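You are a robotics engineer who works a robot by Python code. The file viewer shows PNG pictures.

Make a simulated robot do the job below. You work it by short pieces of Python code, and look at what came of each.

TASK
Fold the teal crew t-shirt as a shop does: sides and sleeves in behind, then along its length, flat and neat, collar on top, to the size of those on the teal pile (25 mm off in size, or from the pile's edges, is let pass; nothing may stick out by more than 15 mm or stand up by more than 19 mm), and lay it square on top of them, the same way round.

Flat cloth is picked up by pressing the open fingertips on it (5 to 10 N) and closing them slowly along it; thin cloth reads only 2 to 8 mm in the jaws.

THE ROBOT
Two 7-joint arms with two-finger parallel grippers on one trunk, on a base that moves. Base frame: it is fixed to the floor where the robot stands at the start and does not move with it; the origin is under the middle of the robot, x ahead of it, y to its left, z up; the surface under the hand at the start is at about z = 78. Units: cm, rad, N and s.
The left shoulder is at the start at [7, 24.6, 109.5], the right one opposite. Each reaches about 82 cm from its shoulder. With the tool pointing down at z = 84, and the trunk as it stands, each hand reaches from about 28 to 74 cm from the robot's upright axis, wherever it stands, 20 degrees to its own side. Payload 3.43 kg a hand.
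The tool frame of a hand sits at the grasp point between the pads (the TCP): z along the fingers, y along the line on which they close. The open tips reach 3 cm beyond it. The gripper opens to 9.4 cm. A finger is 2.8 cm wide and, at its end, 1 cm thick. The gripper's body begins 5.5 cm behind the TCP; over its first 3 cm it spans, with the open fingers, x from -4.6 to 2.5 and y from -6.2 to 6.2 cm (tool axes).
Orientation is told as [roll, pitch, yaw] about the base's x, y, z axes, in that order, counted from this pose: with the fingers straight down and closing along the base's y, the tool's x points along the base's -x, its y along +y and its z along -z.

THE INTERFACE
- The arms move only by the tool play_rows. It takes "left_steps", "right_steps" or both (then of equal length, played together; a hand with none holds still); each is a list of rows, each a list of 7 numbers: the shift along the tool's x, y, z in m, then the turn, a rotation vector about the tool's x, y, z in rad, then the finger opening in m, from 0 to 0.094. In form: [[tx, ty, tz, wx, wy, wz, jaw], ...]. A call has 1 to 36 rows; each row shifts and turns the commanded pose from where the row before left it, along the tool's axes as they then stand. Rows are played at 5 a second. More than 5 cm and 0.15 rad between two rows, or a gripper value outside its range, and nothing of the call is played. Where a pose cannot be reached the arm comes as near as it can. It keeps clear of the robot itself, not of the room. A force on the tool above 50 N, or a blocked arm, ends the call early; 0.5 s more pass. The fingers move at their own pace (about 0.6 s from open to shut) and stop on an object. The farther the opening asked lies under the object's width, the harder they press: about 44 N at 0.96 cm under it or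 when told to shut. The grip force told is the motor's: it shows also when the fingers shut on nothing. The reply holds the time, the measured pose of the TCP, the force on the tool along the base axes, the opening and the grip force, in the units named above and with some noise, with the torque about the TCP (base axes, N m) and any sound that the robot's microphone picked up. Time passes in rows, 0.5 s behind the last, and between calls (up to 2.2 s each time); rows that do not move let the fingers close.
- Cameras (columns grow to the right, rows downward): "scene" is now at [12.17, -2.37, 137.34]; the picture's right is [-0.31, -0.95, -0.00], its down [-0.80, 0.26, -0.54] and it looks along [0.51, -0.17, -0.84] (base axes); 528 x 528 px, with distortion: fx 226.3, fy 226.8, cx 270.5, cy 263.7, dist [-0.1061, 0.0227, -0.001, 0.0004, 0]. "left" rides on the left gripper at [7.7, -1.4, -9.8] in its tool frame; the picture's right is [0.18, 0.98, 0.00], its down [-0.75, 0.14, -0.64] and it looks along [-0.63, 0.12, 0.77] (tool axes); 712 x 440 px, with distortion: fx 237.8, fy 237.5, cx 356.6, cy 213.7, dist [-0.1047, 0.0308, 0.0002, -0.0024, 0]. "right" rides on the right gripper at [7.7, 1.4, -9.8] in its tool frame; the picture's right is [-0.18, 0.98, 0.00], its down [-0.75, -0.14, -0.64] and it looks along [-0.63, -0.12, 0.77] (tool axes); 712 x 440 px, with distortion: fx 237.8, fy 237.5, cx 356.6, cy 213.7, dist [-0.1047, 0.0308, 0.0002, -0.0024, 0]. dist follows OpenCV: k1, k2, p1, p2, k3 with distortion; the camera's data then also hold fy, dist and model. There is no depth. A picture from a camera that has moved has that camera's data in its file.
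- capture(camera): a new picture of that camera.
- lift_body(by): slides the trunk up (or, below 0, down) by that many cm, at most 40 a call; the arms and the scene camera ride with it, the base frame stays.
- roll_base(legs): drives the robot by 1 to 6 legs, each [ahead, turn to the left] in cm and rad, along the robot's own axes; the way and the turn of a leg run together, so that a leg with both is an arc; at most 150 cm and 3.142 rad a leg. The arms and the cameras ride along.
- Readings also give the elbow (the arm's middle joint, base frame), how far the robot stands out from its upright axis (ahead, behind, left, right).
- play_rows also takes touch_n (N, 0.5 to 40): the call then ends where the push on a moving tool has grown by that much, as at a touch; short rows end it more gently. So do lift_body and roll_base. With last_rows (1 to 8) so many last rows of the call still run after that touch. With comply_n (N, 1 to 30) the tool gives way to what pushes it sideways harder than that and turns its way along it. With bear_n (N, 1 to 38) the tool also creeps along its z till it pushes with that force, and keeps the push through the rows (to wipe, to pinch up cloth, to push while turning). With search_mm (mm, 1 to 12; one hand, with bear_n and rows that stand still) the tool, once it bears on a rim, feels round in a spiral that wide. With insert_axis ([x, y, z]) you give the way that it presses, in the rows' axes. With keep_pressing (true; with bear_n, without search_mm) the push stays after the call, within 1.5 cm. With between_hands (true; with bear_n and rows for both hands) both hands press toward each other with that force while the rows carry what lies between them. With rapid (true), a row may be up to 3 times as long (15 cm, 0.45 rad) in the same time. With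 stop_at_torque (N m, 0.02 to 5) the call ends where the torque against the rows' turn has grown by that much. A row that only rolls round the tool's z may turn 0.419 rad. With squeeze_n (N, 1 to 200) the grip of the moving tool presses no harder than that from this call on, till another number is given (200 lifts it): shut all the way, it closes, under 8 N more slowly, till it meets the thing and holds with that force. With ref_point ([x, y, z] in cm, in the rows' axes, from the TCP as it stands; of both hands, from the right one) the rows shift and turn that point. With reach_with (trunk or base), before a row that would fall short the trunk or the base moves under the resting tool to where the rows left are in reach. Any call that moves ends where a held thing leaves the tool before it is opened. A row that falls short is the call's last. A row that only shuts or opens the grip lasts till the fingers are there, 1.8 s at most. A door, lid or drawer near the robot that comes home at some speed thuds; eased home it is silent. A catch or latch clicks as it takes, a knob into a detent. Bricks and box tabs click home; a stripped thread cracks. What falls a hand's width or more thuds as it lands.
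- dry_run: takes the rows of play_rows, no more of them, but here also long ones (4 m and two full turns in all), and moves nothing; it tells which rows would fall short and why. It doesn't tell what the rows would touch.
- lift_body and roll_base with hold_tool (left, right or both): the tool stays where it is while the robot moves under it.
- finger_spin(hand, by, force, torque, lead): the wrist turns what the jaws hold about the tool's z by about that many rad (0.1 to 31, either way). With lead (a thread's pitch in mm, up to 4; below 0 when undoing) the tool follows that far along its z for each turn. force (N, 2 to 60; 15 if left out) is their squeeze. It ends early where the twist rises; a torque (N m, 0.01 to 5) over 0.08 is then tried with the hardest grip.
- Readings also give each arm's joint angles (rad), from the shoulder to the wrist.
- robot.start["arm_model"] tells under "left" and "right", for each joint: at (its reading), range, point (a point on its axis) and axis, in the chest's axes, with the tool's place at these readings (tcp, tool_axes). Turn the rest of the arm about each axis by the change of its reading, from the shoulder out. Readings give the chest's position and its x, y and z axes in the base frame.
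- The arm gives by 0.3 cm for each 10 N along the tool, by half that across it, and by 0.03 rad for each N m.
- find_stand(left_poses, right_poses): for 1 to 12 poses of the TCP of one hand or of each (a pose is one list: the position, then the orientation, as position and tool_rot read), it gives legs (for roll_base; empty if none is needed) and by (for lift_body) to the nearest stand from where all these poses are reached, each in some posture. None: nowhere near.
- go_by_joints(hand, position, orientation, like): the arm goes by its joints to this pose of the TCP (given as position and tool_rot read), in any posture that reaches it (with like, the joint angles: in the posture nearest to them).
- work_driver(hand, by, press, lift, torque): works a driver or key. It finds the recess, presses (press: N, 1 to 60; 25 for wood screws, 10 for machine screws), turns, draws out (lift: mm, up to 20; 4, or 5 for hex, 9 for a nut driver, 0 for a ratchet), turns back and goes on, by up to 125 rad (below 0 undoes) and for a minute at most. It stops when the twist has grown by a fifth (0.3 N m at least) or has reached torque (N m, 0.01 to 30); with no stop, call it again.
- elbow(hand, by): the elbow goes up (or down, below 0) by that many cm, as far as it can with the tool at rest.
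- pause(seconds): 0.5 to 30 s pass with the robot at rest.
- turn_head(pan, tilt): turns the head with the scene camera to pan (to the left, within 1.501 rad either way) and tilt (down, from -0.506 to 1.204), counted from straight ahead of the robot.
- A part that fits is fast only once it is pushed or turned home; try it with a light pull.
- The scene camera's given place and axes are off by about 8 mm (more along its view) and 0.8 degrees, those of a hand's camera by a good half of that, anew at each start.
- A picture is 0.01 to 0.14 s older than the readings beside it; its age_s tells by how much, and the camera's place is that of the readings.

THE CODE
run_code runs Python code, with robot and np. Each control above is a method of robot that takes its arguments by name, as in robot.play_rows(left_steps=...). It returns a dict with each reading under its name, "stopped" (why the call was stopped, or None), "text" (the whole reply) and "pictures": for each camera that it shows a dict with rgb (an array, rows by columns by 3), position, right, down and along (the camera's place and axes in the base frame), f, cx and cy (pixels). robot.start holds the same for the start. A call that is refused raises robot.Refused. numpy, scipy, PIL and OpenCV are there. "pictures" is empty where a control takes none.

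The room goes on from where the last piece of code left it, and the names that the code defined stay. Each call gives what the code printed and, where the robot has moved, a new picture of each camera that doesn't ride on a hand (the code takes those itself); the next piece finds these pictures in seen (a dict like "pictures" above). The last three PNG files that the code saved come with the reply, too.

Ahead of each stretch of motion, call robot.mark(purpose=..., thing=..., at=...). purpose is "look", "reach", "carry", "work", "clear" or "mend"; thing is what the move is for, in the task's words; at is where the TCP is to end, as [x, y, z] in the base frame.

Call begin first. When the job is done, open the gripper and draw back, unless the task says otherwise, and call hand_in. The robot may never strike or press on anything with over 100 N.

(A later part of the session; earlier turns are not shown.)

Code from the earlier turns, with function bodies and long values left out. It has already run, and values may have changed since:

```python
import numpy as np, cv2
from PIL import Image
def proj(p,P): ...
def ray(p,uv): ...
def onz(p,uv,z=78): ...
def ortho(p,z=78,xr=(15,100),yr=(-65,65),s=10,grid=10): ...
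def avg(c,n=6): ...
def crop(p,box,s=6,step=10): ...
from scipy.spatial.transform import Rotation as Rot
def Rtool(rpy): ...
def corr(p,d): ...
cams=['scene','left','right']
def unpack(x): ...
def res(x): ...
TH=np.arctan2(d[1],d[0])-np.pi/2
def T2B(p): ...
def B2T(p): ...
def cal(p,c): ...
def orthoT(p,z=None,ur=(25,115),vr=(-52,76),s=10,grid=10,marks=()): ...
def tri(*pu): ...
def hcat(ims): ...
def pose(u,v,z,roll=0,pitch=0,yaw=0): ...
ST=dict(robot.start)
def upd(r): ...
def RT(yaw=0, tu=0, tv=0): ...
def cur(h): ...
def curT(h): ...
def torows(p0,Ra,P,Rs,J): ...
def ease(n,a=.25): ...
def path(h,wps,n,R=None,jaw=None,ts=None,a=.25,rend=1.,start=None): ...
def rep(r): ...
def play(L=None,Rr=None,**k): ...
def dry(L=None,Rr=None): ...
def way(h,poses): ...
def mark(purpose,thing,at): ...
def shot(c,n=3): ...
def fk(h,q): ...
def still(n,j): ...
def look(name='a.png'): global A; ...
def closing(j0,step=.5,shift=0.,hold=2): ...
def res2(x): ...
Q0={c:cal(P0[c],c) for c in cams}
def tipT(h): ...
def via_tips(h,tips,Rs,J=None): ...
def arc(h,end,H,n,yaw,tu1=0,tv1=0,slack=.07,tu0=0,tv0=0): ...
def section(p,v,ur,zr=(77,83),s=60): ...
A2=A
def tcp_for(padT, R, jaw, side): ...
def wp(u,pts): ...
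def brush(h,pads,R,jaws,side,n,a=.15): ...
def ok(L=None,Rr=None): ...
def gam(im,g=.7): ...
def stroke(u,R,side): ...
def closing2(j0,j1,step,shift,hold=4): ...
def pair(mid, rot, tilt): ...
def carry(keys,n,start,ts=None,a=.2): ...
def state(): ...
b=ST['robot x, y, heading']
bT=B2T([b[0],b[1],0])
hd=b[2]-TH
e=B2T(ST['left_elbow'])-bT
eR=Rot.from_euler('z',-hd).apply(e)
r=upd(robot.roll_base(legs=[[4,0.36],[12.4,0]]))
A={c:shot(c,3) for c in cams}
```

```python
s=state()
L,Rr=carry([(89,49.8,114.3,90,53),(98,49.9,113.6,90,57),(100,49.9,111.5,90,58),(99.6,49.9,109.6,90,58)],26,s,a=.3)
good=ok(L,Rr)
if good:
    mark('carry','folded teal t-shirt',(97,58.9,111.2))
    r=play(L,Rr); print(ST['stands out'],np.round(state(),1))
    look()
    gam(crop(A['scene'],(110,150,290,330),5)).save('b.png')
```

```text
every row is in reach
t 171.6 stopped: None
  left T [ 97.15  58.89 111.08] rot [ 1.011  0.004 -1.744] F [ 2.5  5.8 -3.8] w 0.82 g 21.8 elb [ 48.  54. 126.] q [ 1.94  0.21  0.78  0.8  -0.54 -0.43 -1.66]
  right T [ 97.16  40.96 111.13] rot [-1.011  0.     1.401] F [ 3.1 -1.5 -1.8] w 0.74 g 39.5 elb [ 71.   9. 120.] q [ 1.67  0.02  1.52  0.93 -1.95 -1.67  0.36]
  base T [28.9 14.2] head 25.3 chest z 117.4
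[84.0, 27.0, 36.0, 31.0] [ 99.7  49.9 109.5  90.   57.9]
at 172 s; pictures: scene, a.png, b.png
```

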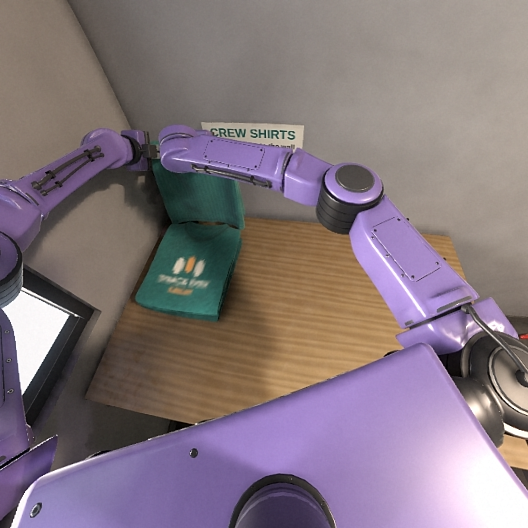

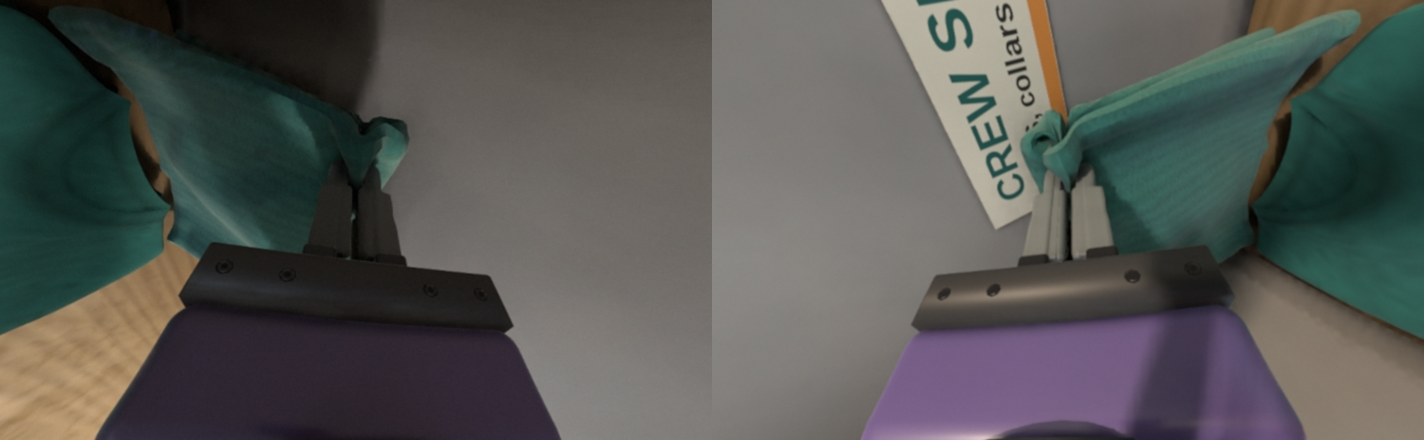

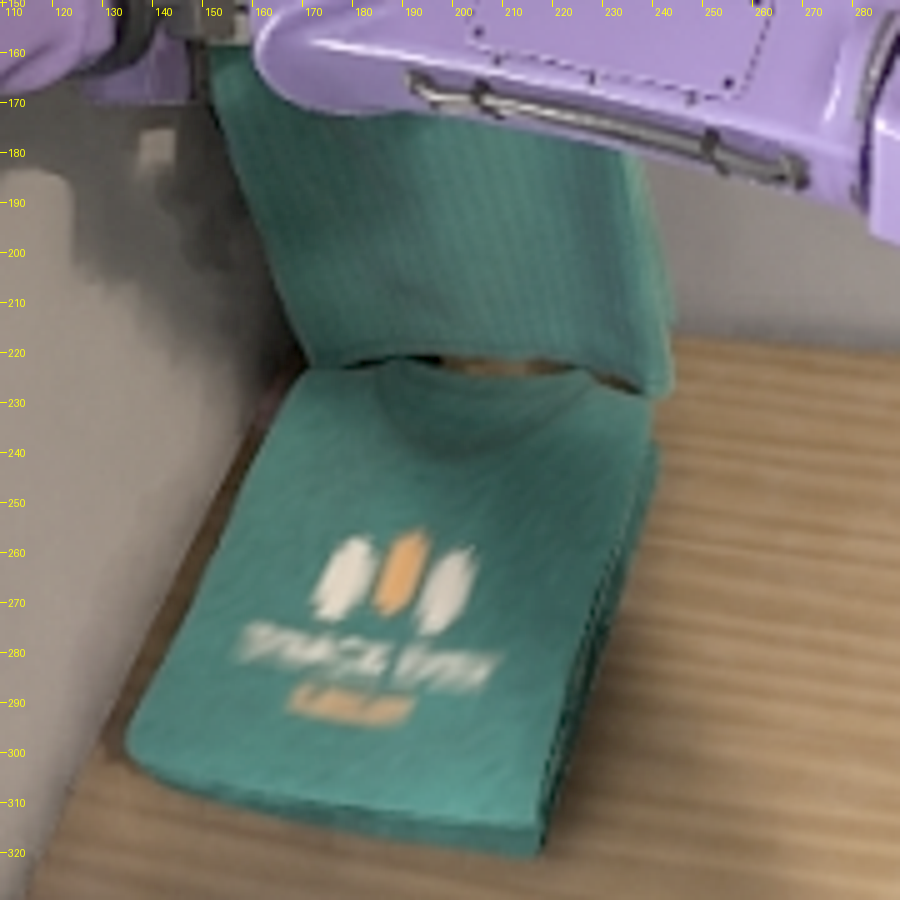

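```python
A={c:shot(c,6) for c in cams}; PILE=A
hcat([orthoT(A[c],83.2,(55,102),(30,72),11,5) for c in cams]).save('b.png')
print('hem R',tri((A['scene'],(241,229)),(A['right'],(646,15))))
print('hem L',tri((A['scene'],(171.5,222.5)),(A['left'],(50,11))))
print('collar tip R',tri((A['scene'],(226.5,223)),(A['right'],(579,98)),(A['left'],(171,205))))
print('collar tip L',tri((A['scene'],(188,221)),(A['right'],(541,205)),(A['left'],(130,101))))
print('orange oval',tri((A['scene'],(189.6,263.8)),(A2['scene'],(63.0,322.2))))
gam(hcat([crop(A['left'],(0,0,220,270),3,20),crop(A['right'],(492,0,712,270),3,20)]),.6).save('a.png')
```

```text
hem R (array([95.93, 36.13, 81.25]), [np.float64(0.9), np.float64(5.5)])
hem L (array([95.2 , 63.64, 82.55]), [np.float64(0.0), np.float64(0.3)])
collar tip R (array([97.65, 42.21, 81.9 ]), [np.float64(0.4), np.float64(1.5), np.float64(0.2)])
collar tip L (array([97.31, 57.16, 82.04]), [np.float64(1.4), np.float64(2.1), np.float64(3.7)])
orange oval (array([78.22, 50.69, 81.76]), [np.float64(0.2), np.float64(0.2)])
at 172 s; pictures: b.png, a.png
```

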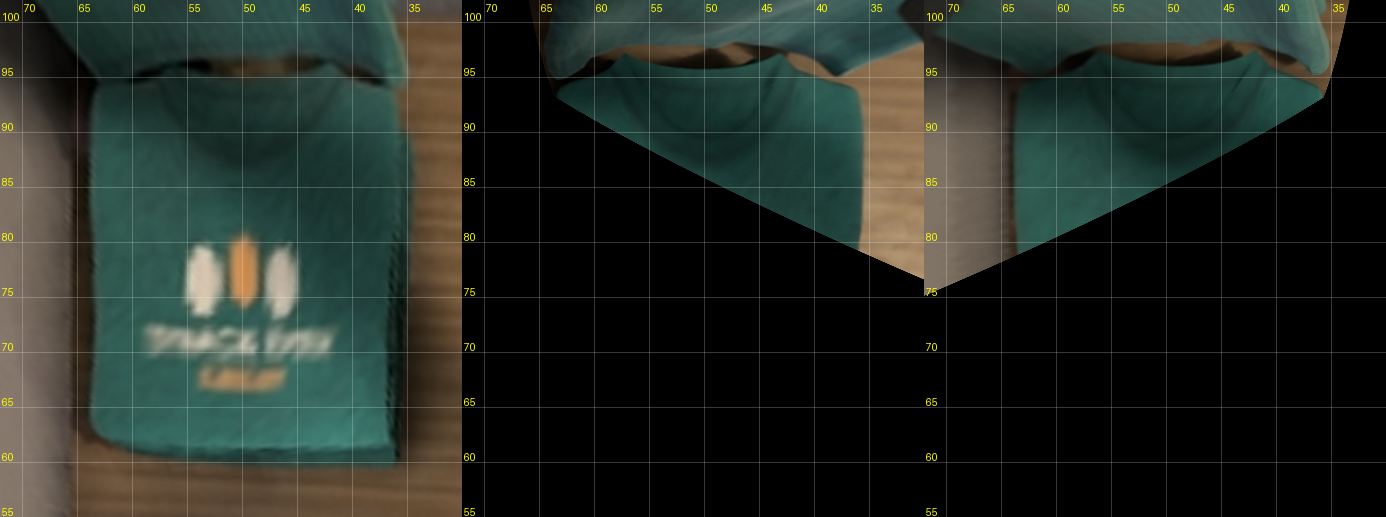

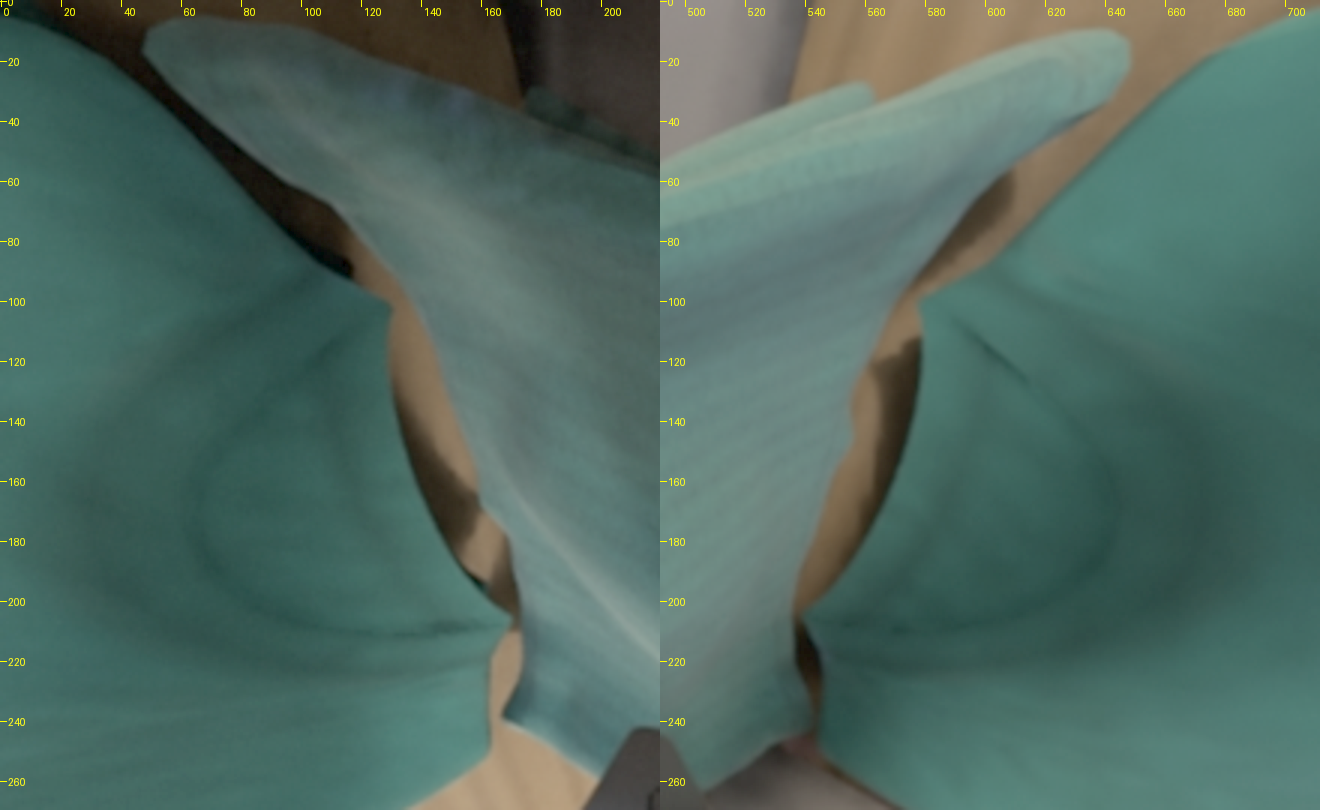

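```python
s=state()
L,Rr=carry([(97.3,49.9,108,90,55),(93.5,49.9,107,90,50),(89.5,49.9,105,90,45),(82.5,49.9,98.8,90,36)],20,s,a=.2)
if ok(L,Rr):
    mark('carry','folded teal t-shirt',(68.4,58.9,88.6))
    r=play(L,Rr); print(ST['stands out'],np.round(state(),1))
    look()
    gam(crop(A['scene'],(90,150,290,330),5)).save('b.png')
```

```text
every row is in reach
t 176.2 stopped: None
  left T [ 80.76  58.95 101.25] rot [ 0.63  -0.003 -1.747] F [ 1.7  5.1 -2.8] w 0.82 g 21.1 elb [ 41.  58. 133.] q [ 2.3   0.4   0.42  1.54 -0.62 -0.41 -1.44]
  right T [ 80.77  40.98 101.22] rot [-0.63   0.003  1.391] F [ 3.3 -2.5 -1.2] w 0.74 g 40.1 elb [ 72.   8. 117.] q [ 1.55  0.07  1.58  1.36 -1.53 -2.05  0.82]
  base T [28.9 14.2] head 25.3 chest z 117.34
[69.0, 27.0, 42.0, 31.0] [82.5 49.9 98.8 90.  36.1]
at 177 s; pictures: scene, a.png, b.png
```

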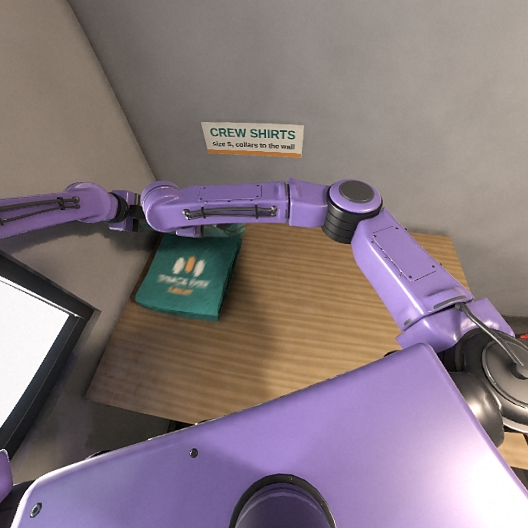

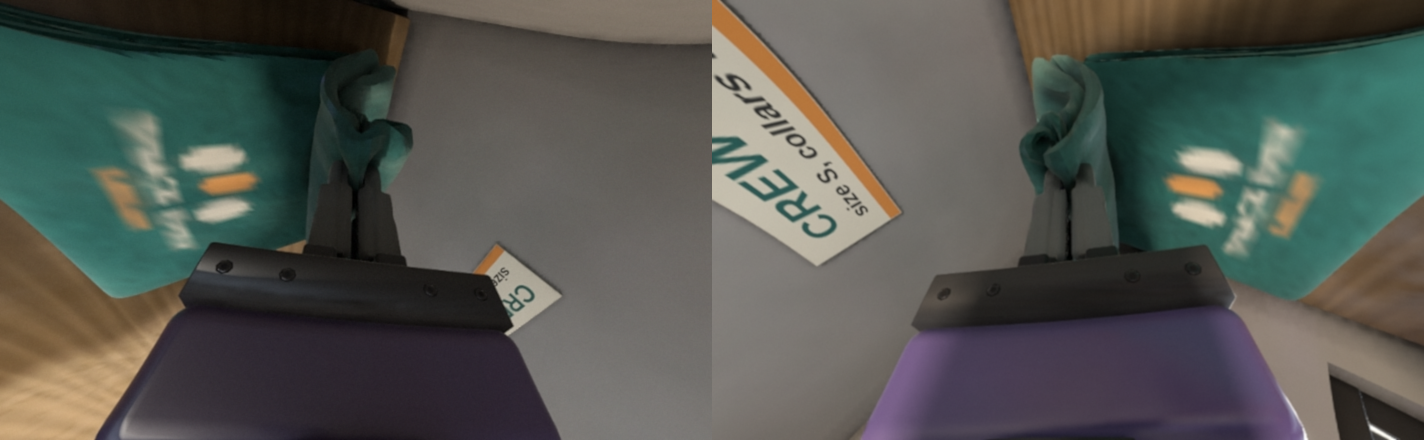

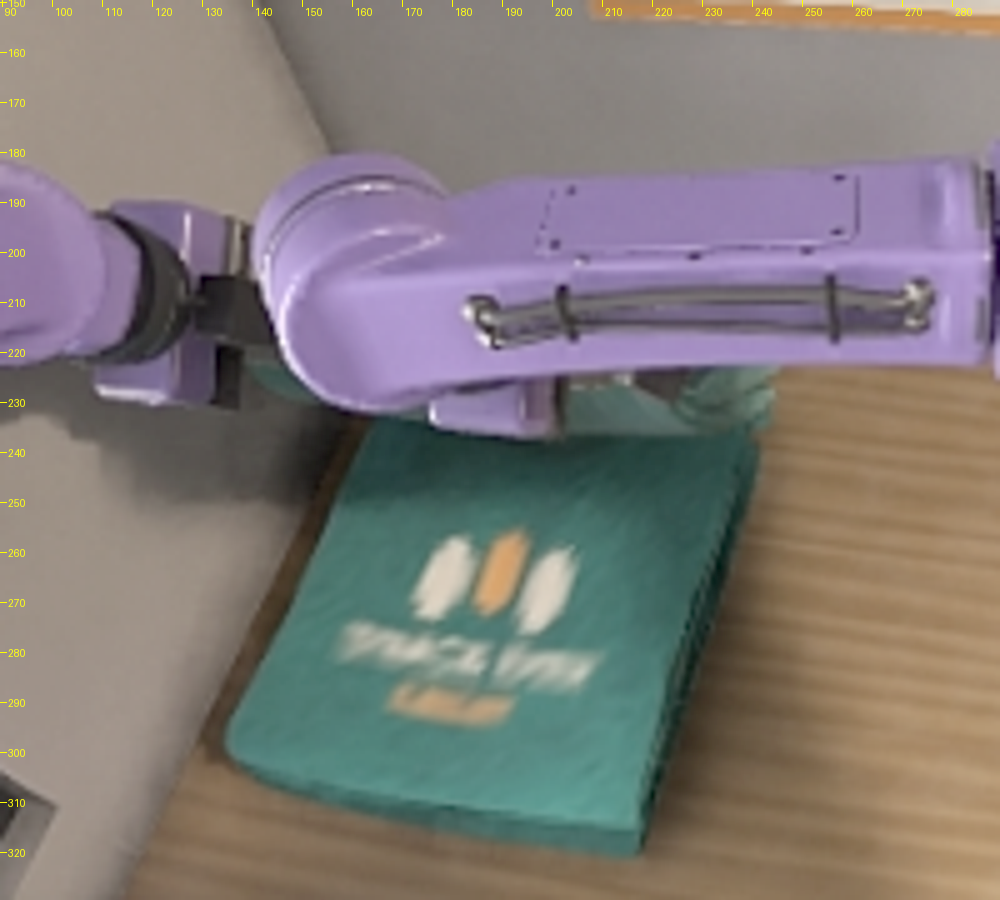

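```python
s=state()
L,Rr=carry([(76,49.9,92.2,90,28),(71.3,49.9,87.6,90,24)],16,s,a=.25)
if ok(L,Rr):
    r=play(L,Rr); print(ST['stands out'],np.round(state(),1))
    look()
    hcat([orthoT(A[c],85.0,(55,102),(30,72),11,5) for c in cams]).save('b.png')
    gam(crop(A['scene'],(90,190,290,330),5)).save('c.png')
```

```text
every row is in reach
t 180.2 stopped: None
  left T [70.04 58.82 90.34] rot [ 0.421  0.002 -1.738] F [ 2.6  4.6 -2.2] w 0.82 g 21.1 elb [ 41.  57. 133.] q [ 2.3   0.37  0.2   1.8  -0.72 -0.24 -1.41]
  right T [70.04 40.84 90.33] rot [-0.422  0.     1.403] F [ 3.6 -2.6  1. ] w 0.74 g 39.8 elb [ 71.   9. 112.] q [ 1.39  0.03  1.48  1.48 -1.5  -1.96  0.99]
  base T [28.9 14.2] head 25.3 chest z 117.4
[59.0, 27.0, 41.0, 31.0] [71.3 49.8 87.6 90.  24.1]
at 180 s; pictures: scene, a.png, b.png, c.png
```

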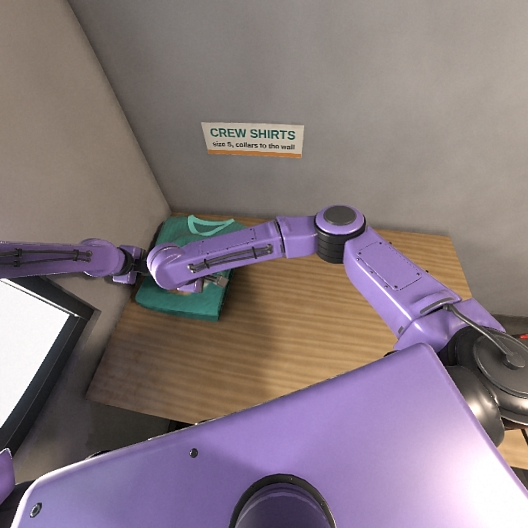

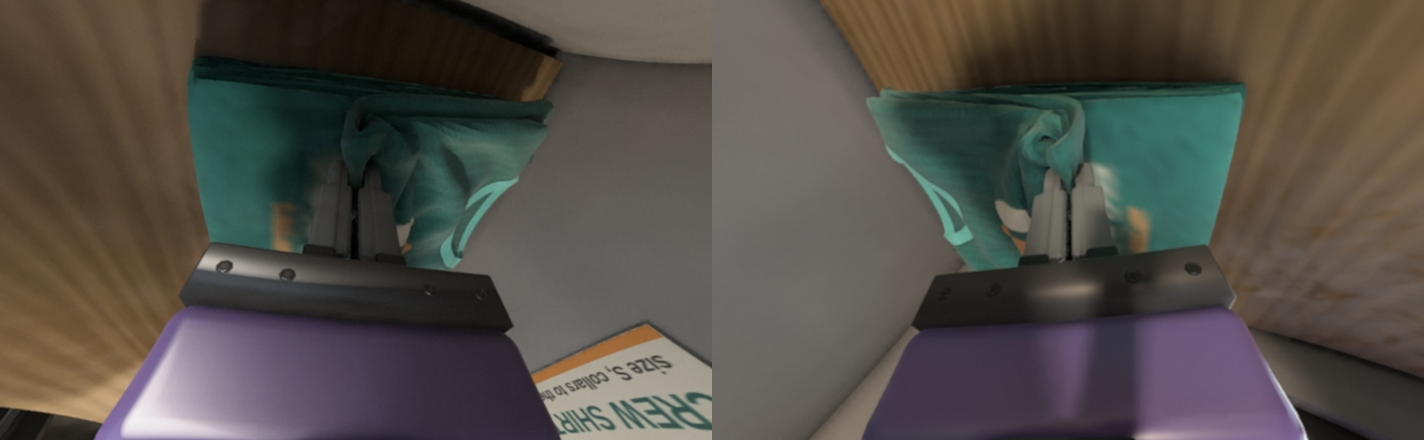

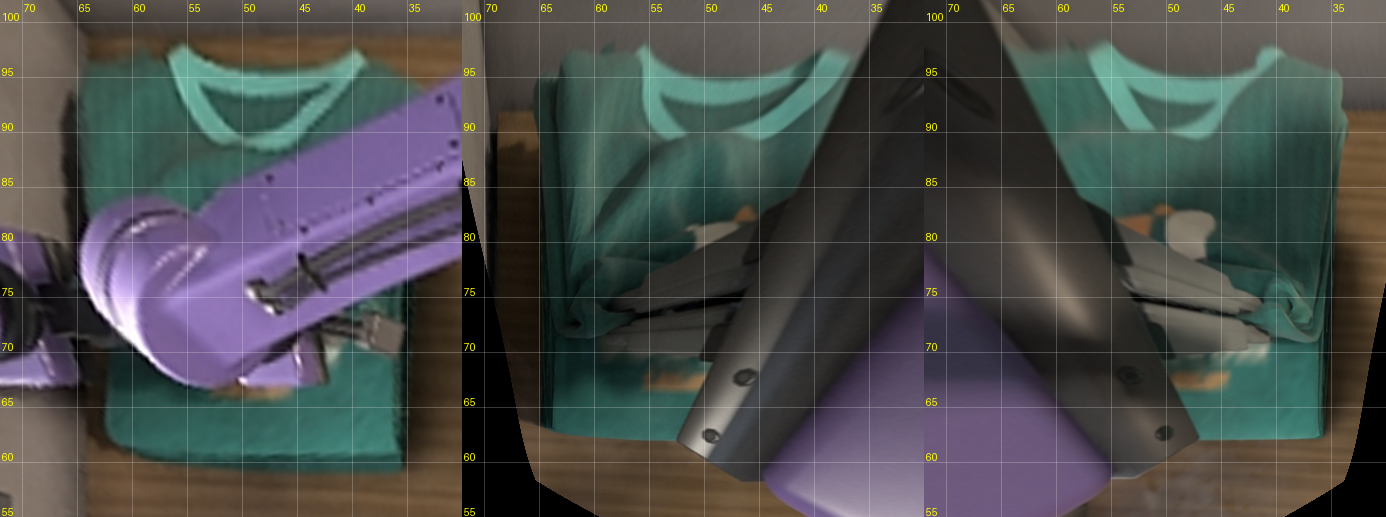

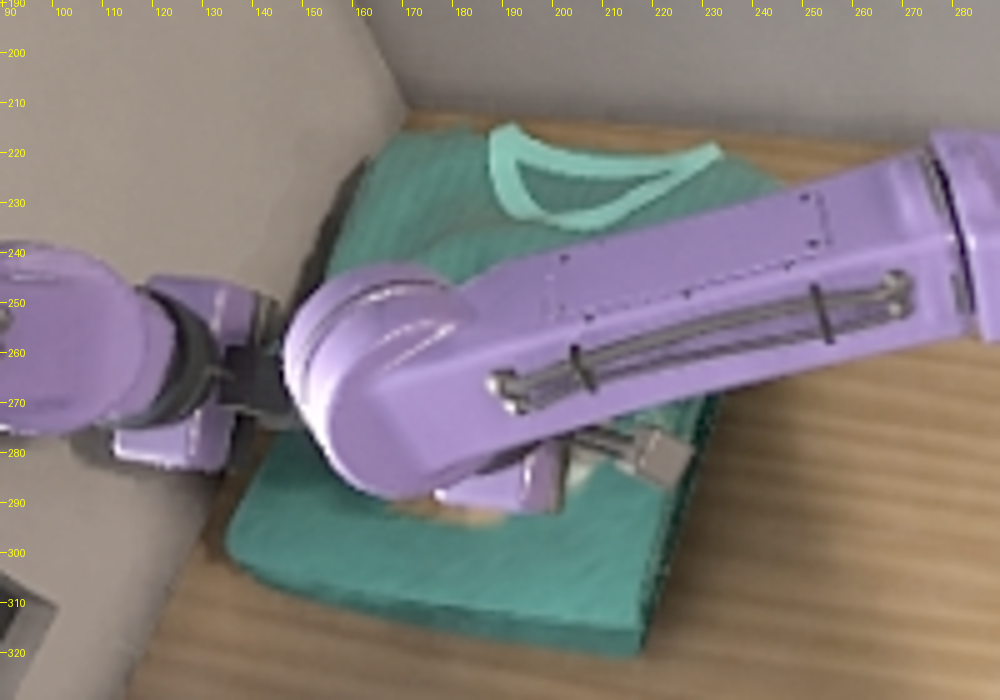

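```python
A={c:shot(c,8) for c in cams}
gam(crop(A['left'],(330,70,570,280),5),.55).save('a.png'); gam(crop(A['right'],(140,70,390,280),5),.55).save('b.png'); gam(crop(A['scene'],(150,200,255,260),11),.8).save('c.png')
```

```text
at 180 s; pictures: a.png, b.png, c.png
```

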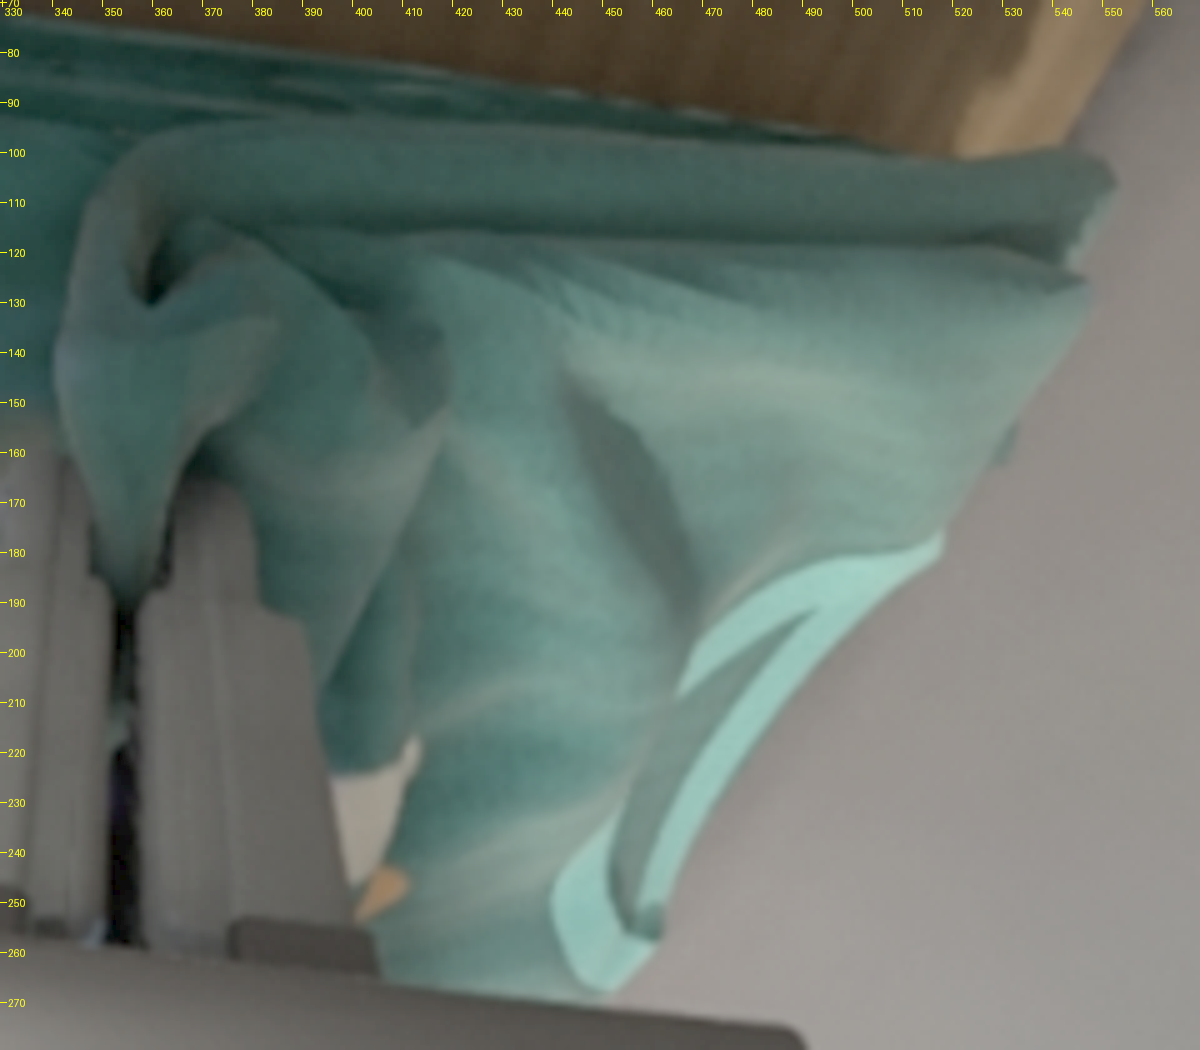

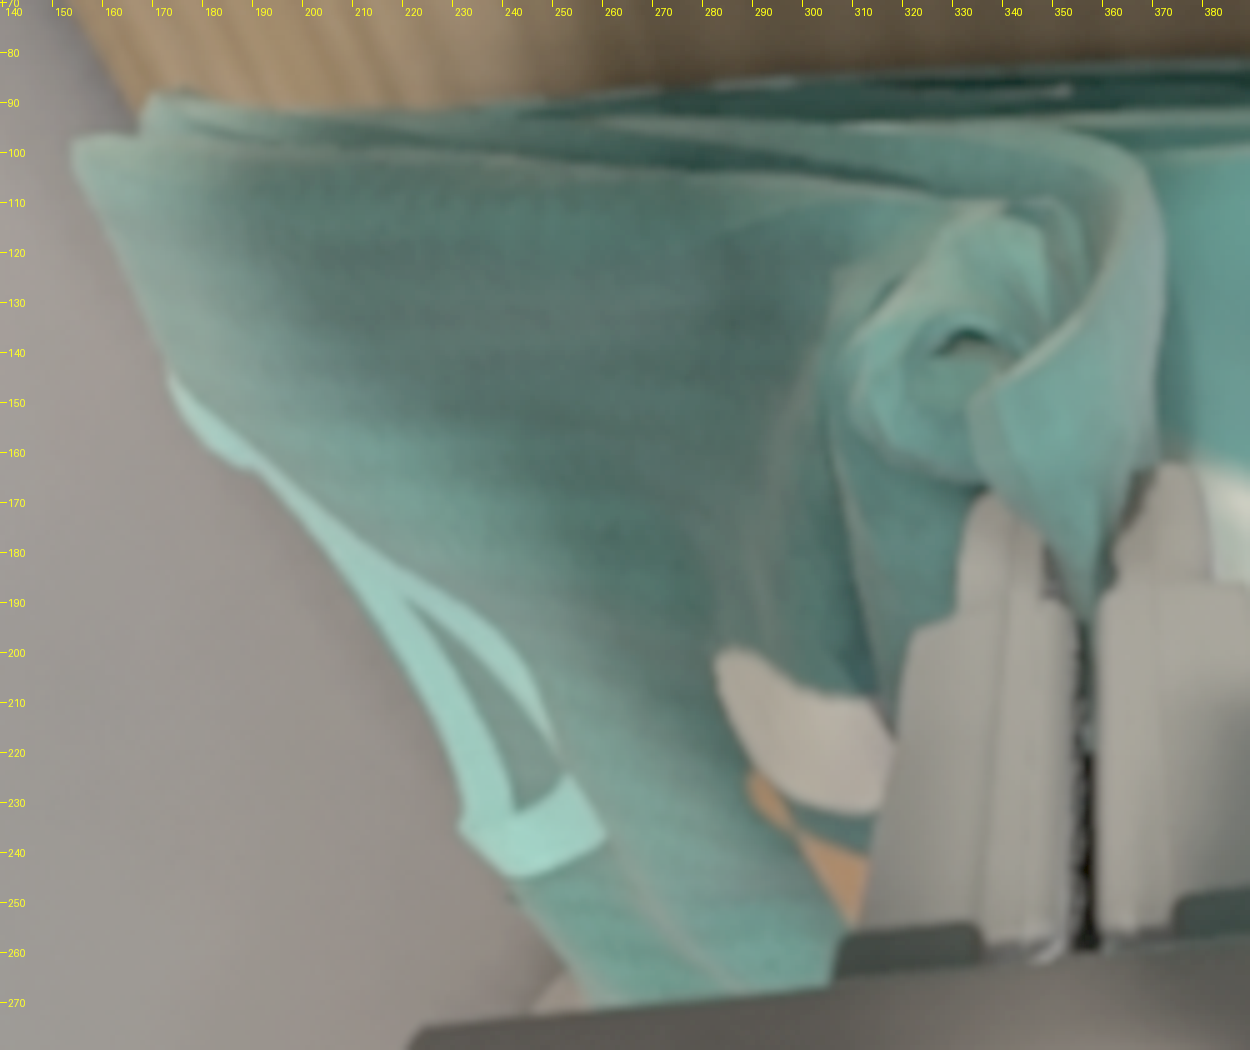

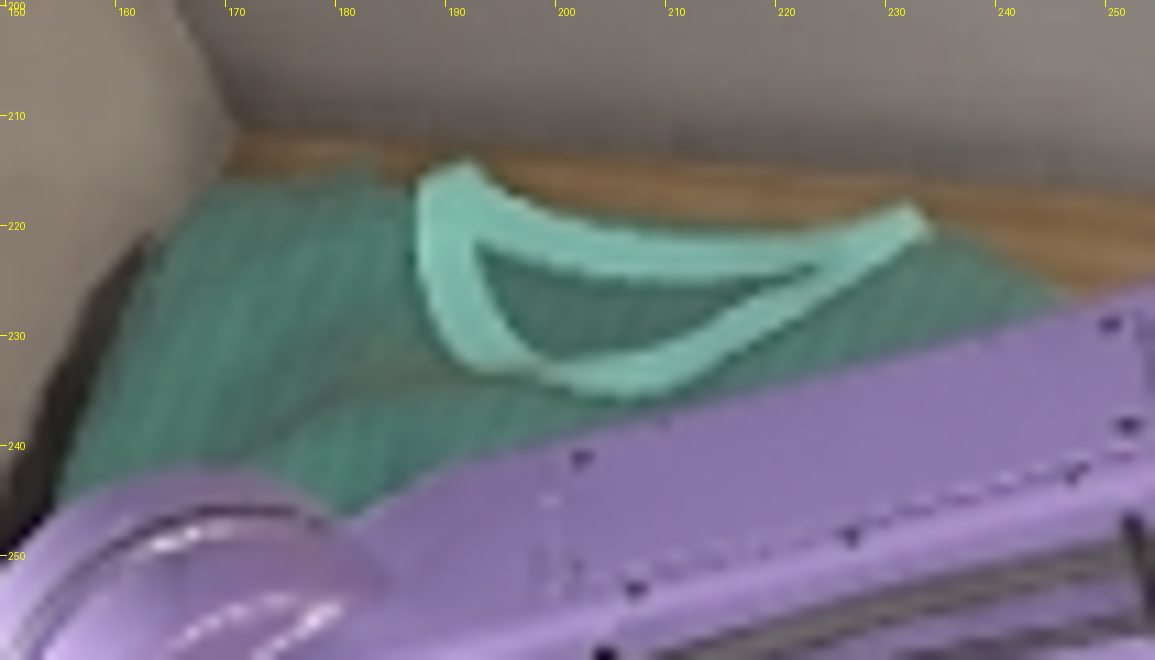

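```python
print('collar tip L',tri((A['scene'],(192,214)),(A['left'],(517.5,181)),(A['right'],(231,235))))
print('collar tip R',tri((A['scene'],(232.3,218)),(A['left'],(461,257)),(A['right'],(181,160))))
print('corner L (upper)',tri((A['scene'],(169.5,216)),(A['left'],(548,127))))
print('hem poke L',tri((A['scene'],(182.5,214.2)),(A['left'],(531,162))))
print('oval R tip',tri((A['right'],(284,200)),(A['left'],(409,246))))
print('oval L tip',tri((A['right'],(305,252)),(A['left'],(412,217))))
for nm,c,uv,zs in[('C corner R','right',(154,98),(84,85,86)),('H corner R','right',(169,88),(82.5,83.5,84.5)),('H corner L','left',(552,105),(82.5,83.5,84.5)),('H edge L','left',(440,95),(83.5,84.5)),('H edge R','right',(280,93),(83.5,84.5))]:
    print(nm,[B2T(onz(A[c],uv,z))[0].round(1).tolist() for z in zs])
```

```text
collar tip L (array([98.12, 55.28, 84.96]), [np.float64(0.4), np.float64(0.2), np.float64(0.9)])
collar tip R (array([96.7 , 40.18, 85.41]), [np.float64(2.3), np.float64(1.7), np.float64(8.0)])
corner L (upper) (array([95.37, 63.15, 85.73]), [np.float64(0.5), np.float64(1.9)])
hem poke L (array([96.97, 58.61, 85.58]), [np.float64(0.2), np.float64(0.7)])
oval R tip (array([82.97, 46.16, 84.62]), [np.float64(1.9), np.float64(1.6)])
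oval L tip (array([80.76, 52.27, 85.91]), [np.float64(4.1), np.float64(4.6)])
C corner R [[96.9, 34.1, 84.0], [94.8, 34.0, 85.0], [92.7, 33.9, 86.0]]
H corner R [[95.8, 33.6, 82.5], [93.9, 33.5, 83.5], [92.0, 33.4, 84.5]]
H corner L [[99.7, 64.9, 82.5], [97.6, 65.0, 83.5], [95.6, 65.1, 84.5]]
H edge L [[80.0, 64.0, 83.5], [79.1, 64.2, 84.5]]
H edge R [[79.1, 35.5, 83.5], [78.2, 35.3, 84.5]]
at 180 s; pictures: none, as the robot has not moved
```

```python
s=state()
L,Rr=carry([(69.7,50.0,86.3,90,22)],7,s,a=.4)
if ok(L,Rr):
    r=play(L,Rr); print(ST['stands out'],np.round(state(),1))
    look()
    hcat([orthoT(A[c],85.0,(55,102),(30,72),11,5) for c in cams]).save('b.png')
```

```text
every row is in reach
t 182.1 stopped: None
  left T [68.59 58.98 89.11] rot [ 0.386 -0.004 -1.749] F [ 2.5  5.  -1.4] w 0.82 g 21.3 elb [ 40.  58. 133.] q [ 2.29  0.39  0.19  1.82 -0.72 -0.26 -1.43]
  right T [68.59 40.97 89.14] rot [-0.382 -0.007  1.396] F [ 4.  -2.6  2.9] w 0.74 g 39.7 elb [ 70.   9. 111.] q [ 1.36  0.02  1.48  1.48 -1.5  -1.94  1.  ]
  base T [28.9 14.2] head 25.2 chest z 117.24
[58.0, 27.0, 42.0, 31.0] [69.7 50.  86.3 90.  22.1]
at 182 s; pictures: scene, a.png, b.png
```

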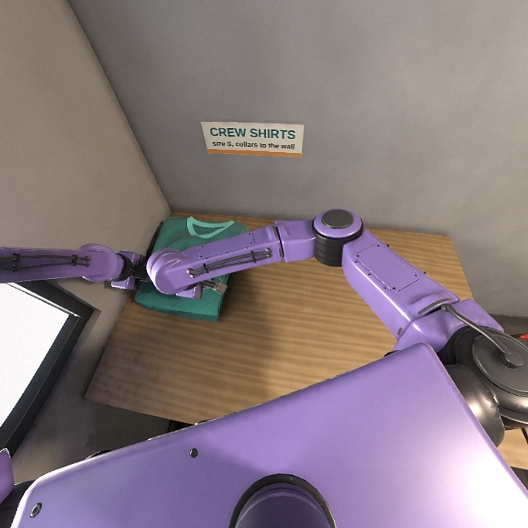

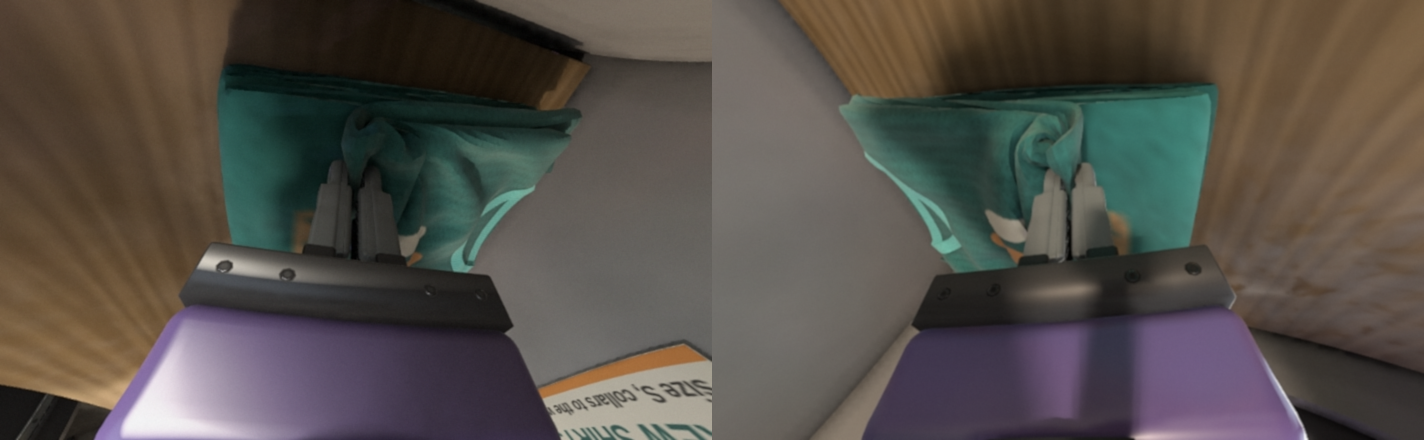

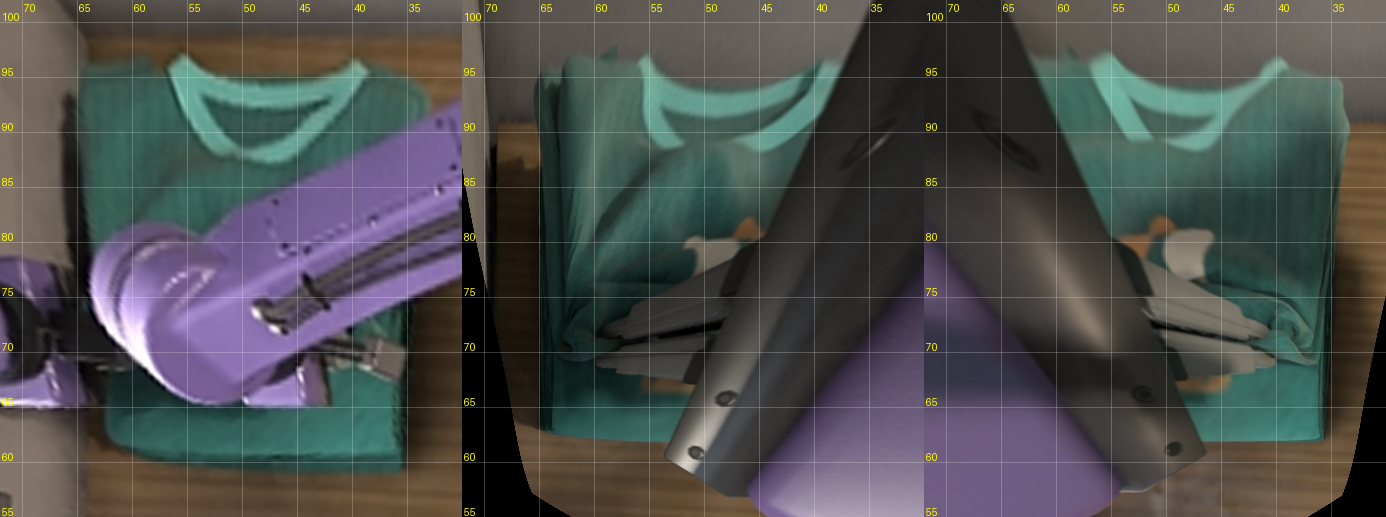

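```python
RLb,RRb=RT(-90,-8),RT(90,-8)
n=9; J=[1.6,2.6,3.8,5,6.2,7.2,8,8.4,8.4]
tl=tcp_for((77,58.2,89.2),RLb,8.4,1); tr=tcp_for((77,41.3,89.2),RRb,8.4,-1); print(tl,tr)
L=path('left',[curT('left')+[.2,0,1.6],tl],n,RLb,J); Rr=path('right',[curT('right')+[.2,0,1.6],tr],n,RRb,J)
if ok(L,Rr):
    mark('work','fold end of the folded teal t-shirt',tl)
    r=play(L,Rr); print(ST['stands out'])
    look()
    hcat([orthoT(A[c],86.0,(55,102),(30,72),11,5) for c in cams]).save('b.png')
    gam(hcat([crop(A['left'],(220,50,570,280),2,20),crop(A['right'],(140,50,490,280),2,20)]),.6).save('c.png')
```

```text
[73.25839341 58.2        92.75533123] [73.25839341 41.3        92.75533123]
every row is in reach
t 184.4 stopped: None
  left T [73.24 58.19 92.71] rot [-0.141  0.005 -1.742] F [ 0.9  3.9 -1.5] w 8.39 g 0.1 elb [ 47.  54. 128.] q [ 2.05  0.19  0.4   1.2  -0.19 -1.31 -1.27]
  right T [73.2  41.32 92.71] rot [0.141 0.005 1.4  ] F [ 0.9 -3.3  1.2] w 8.35 g 0.0 elb [ 70.   8. 111.] q [ 1.32  0.03  1.76  1.11 -1.07 -2.    0.59]
  base T [28.9 14.2] head 25.3 chest z 117.32
[68.0, 27.0, 36.0, 31.0]
at 184 s; pictures: scene, a.png, b.png, c.png
```

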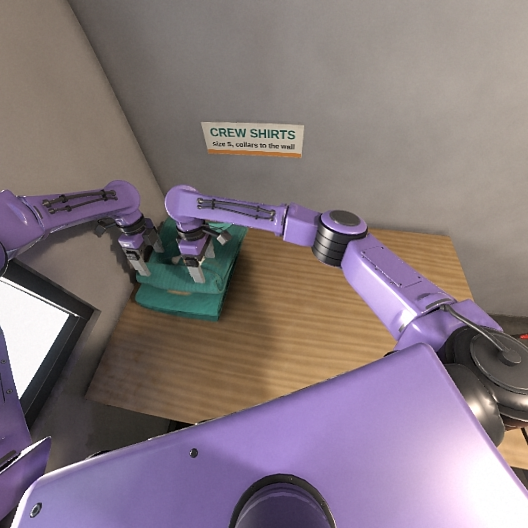

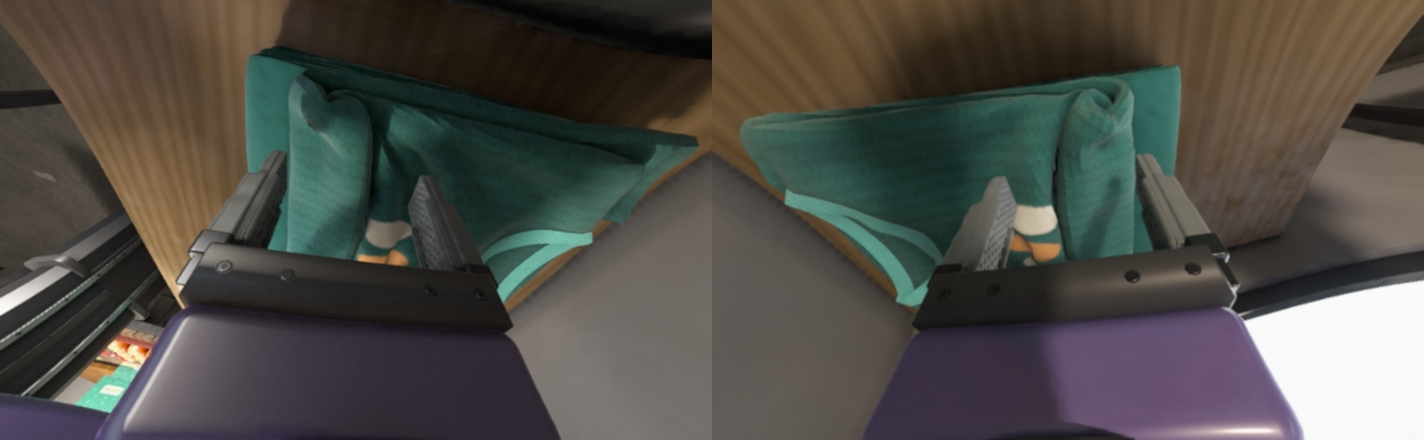

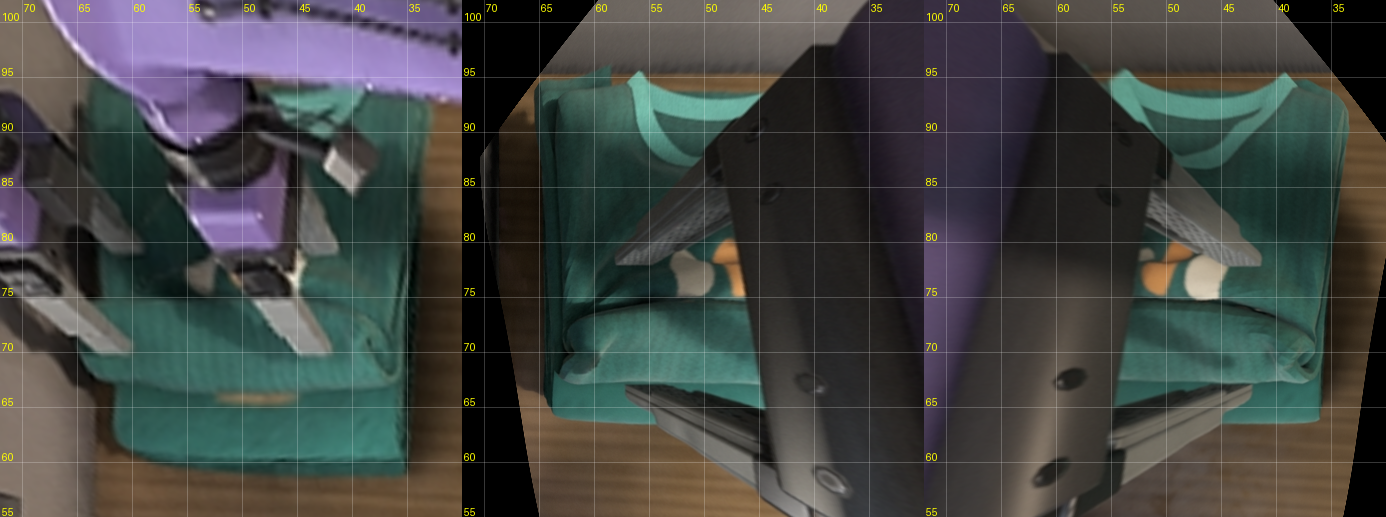

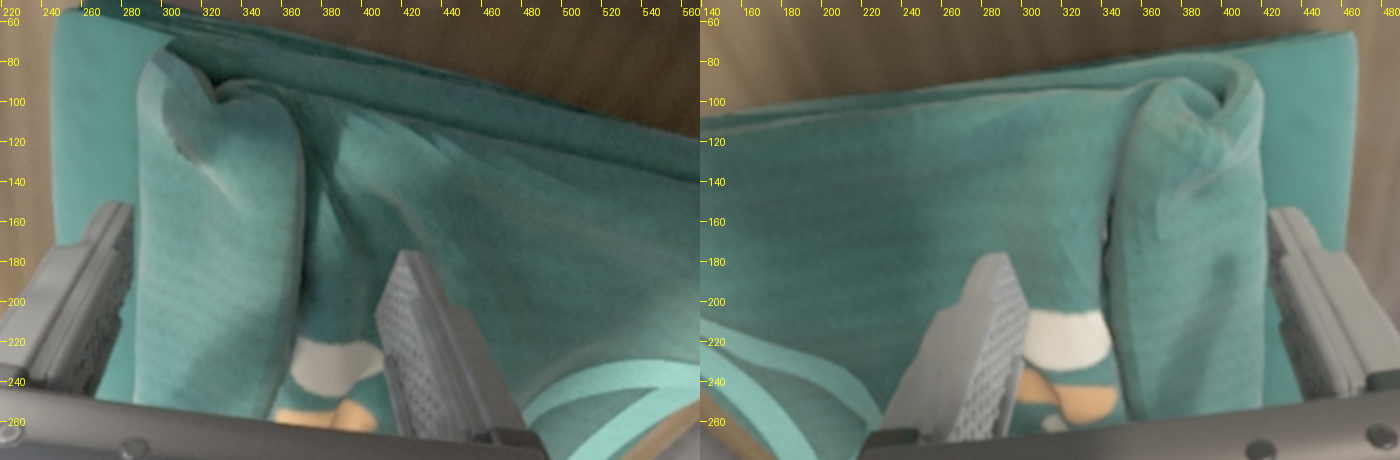

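```python
A={c:shot(c,10) for c in cams}; A5=A
ims=[]
for z in (84.8,85.4,86,86.6):
    a=np.array(orthoT(A['left'],z,(64,98),(42,58),20,0)).astype(float); b=np.array(orthoT(A['right'],z,(64,98),(42,58),20,0)).astype(float)
    ga=a.mean(2); gb=b.mean(2); ga=ga/np.percentile(ga,95); gb=gb/np.percentile(gb,95)
    ims.append(Image.fromarray((np.clip(np.stack([ga,gb,gb],-1),0,1.2)*210).astype(np.uint8)))
hcat(ims).save('a.png')
gam(hcat([crop(A['left'],(340,190,450,275),6),crop(A['right'],(260,190,370,275),6)]),.7).save('b.png')
gam(hcat([crop(A['left'],(560,110,712,260),5),crop(A['right'],(10,100,130,230),5)]),.6).save('c.png')
```

```text
at 184 s; pictures: a.png, b.png, c.png
```

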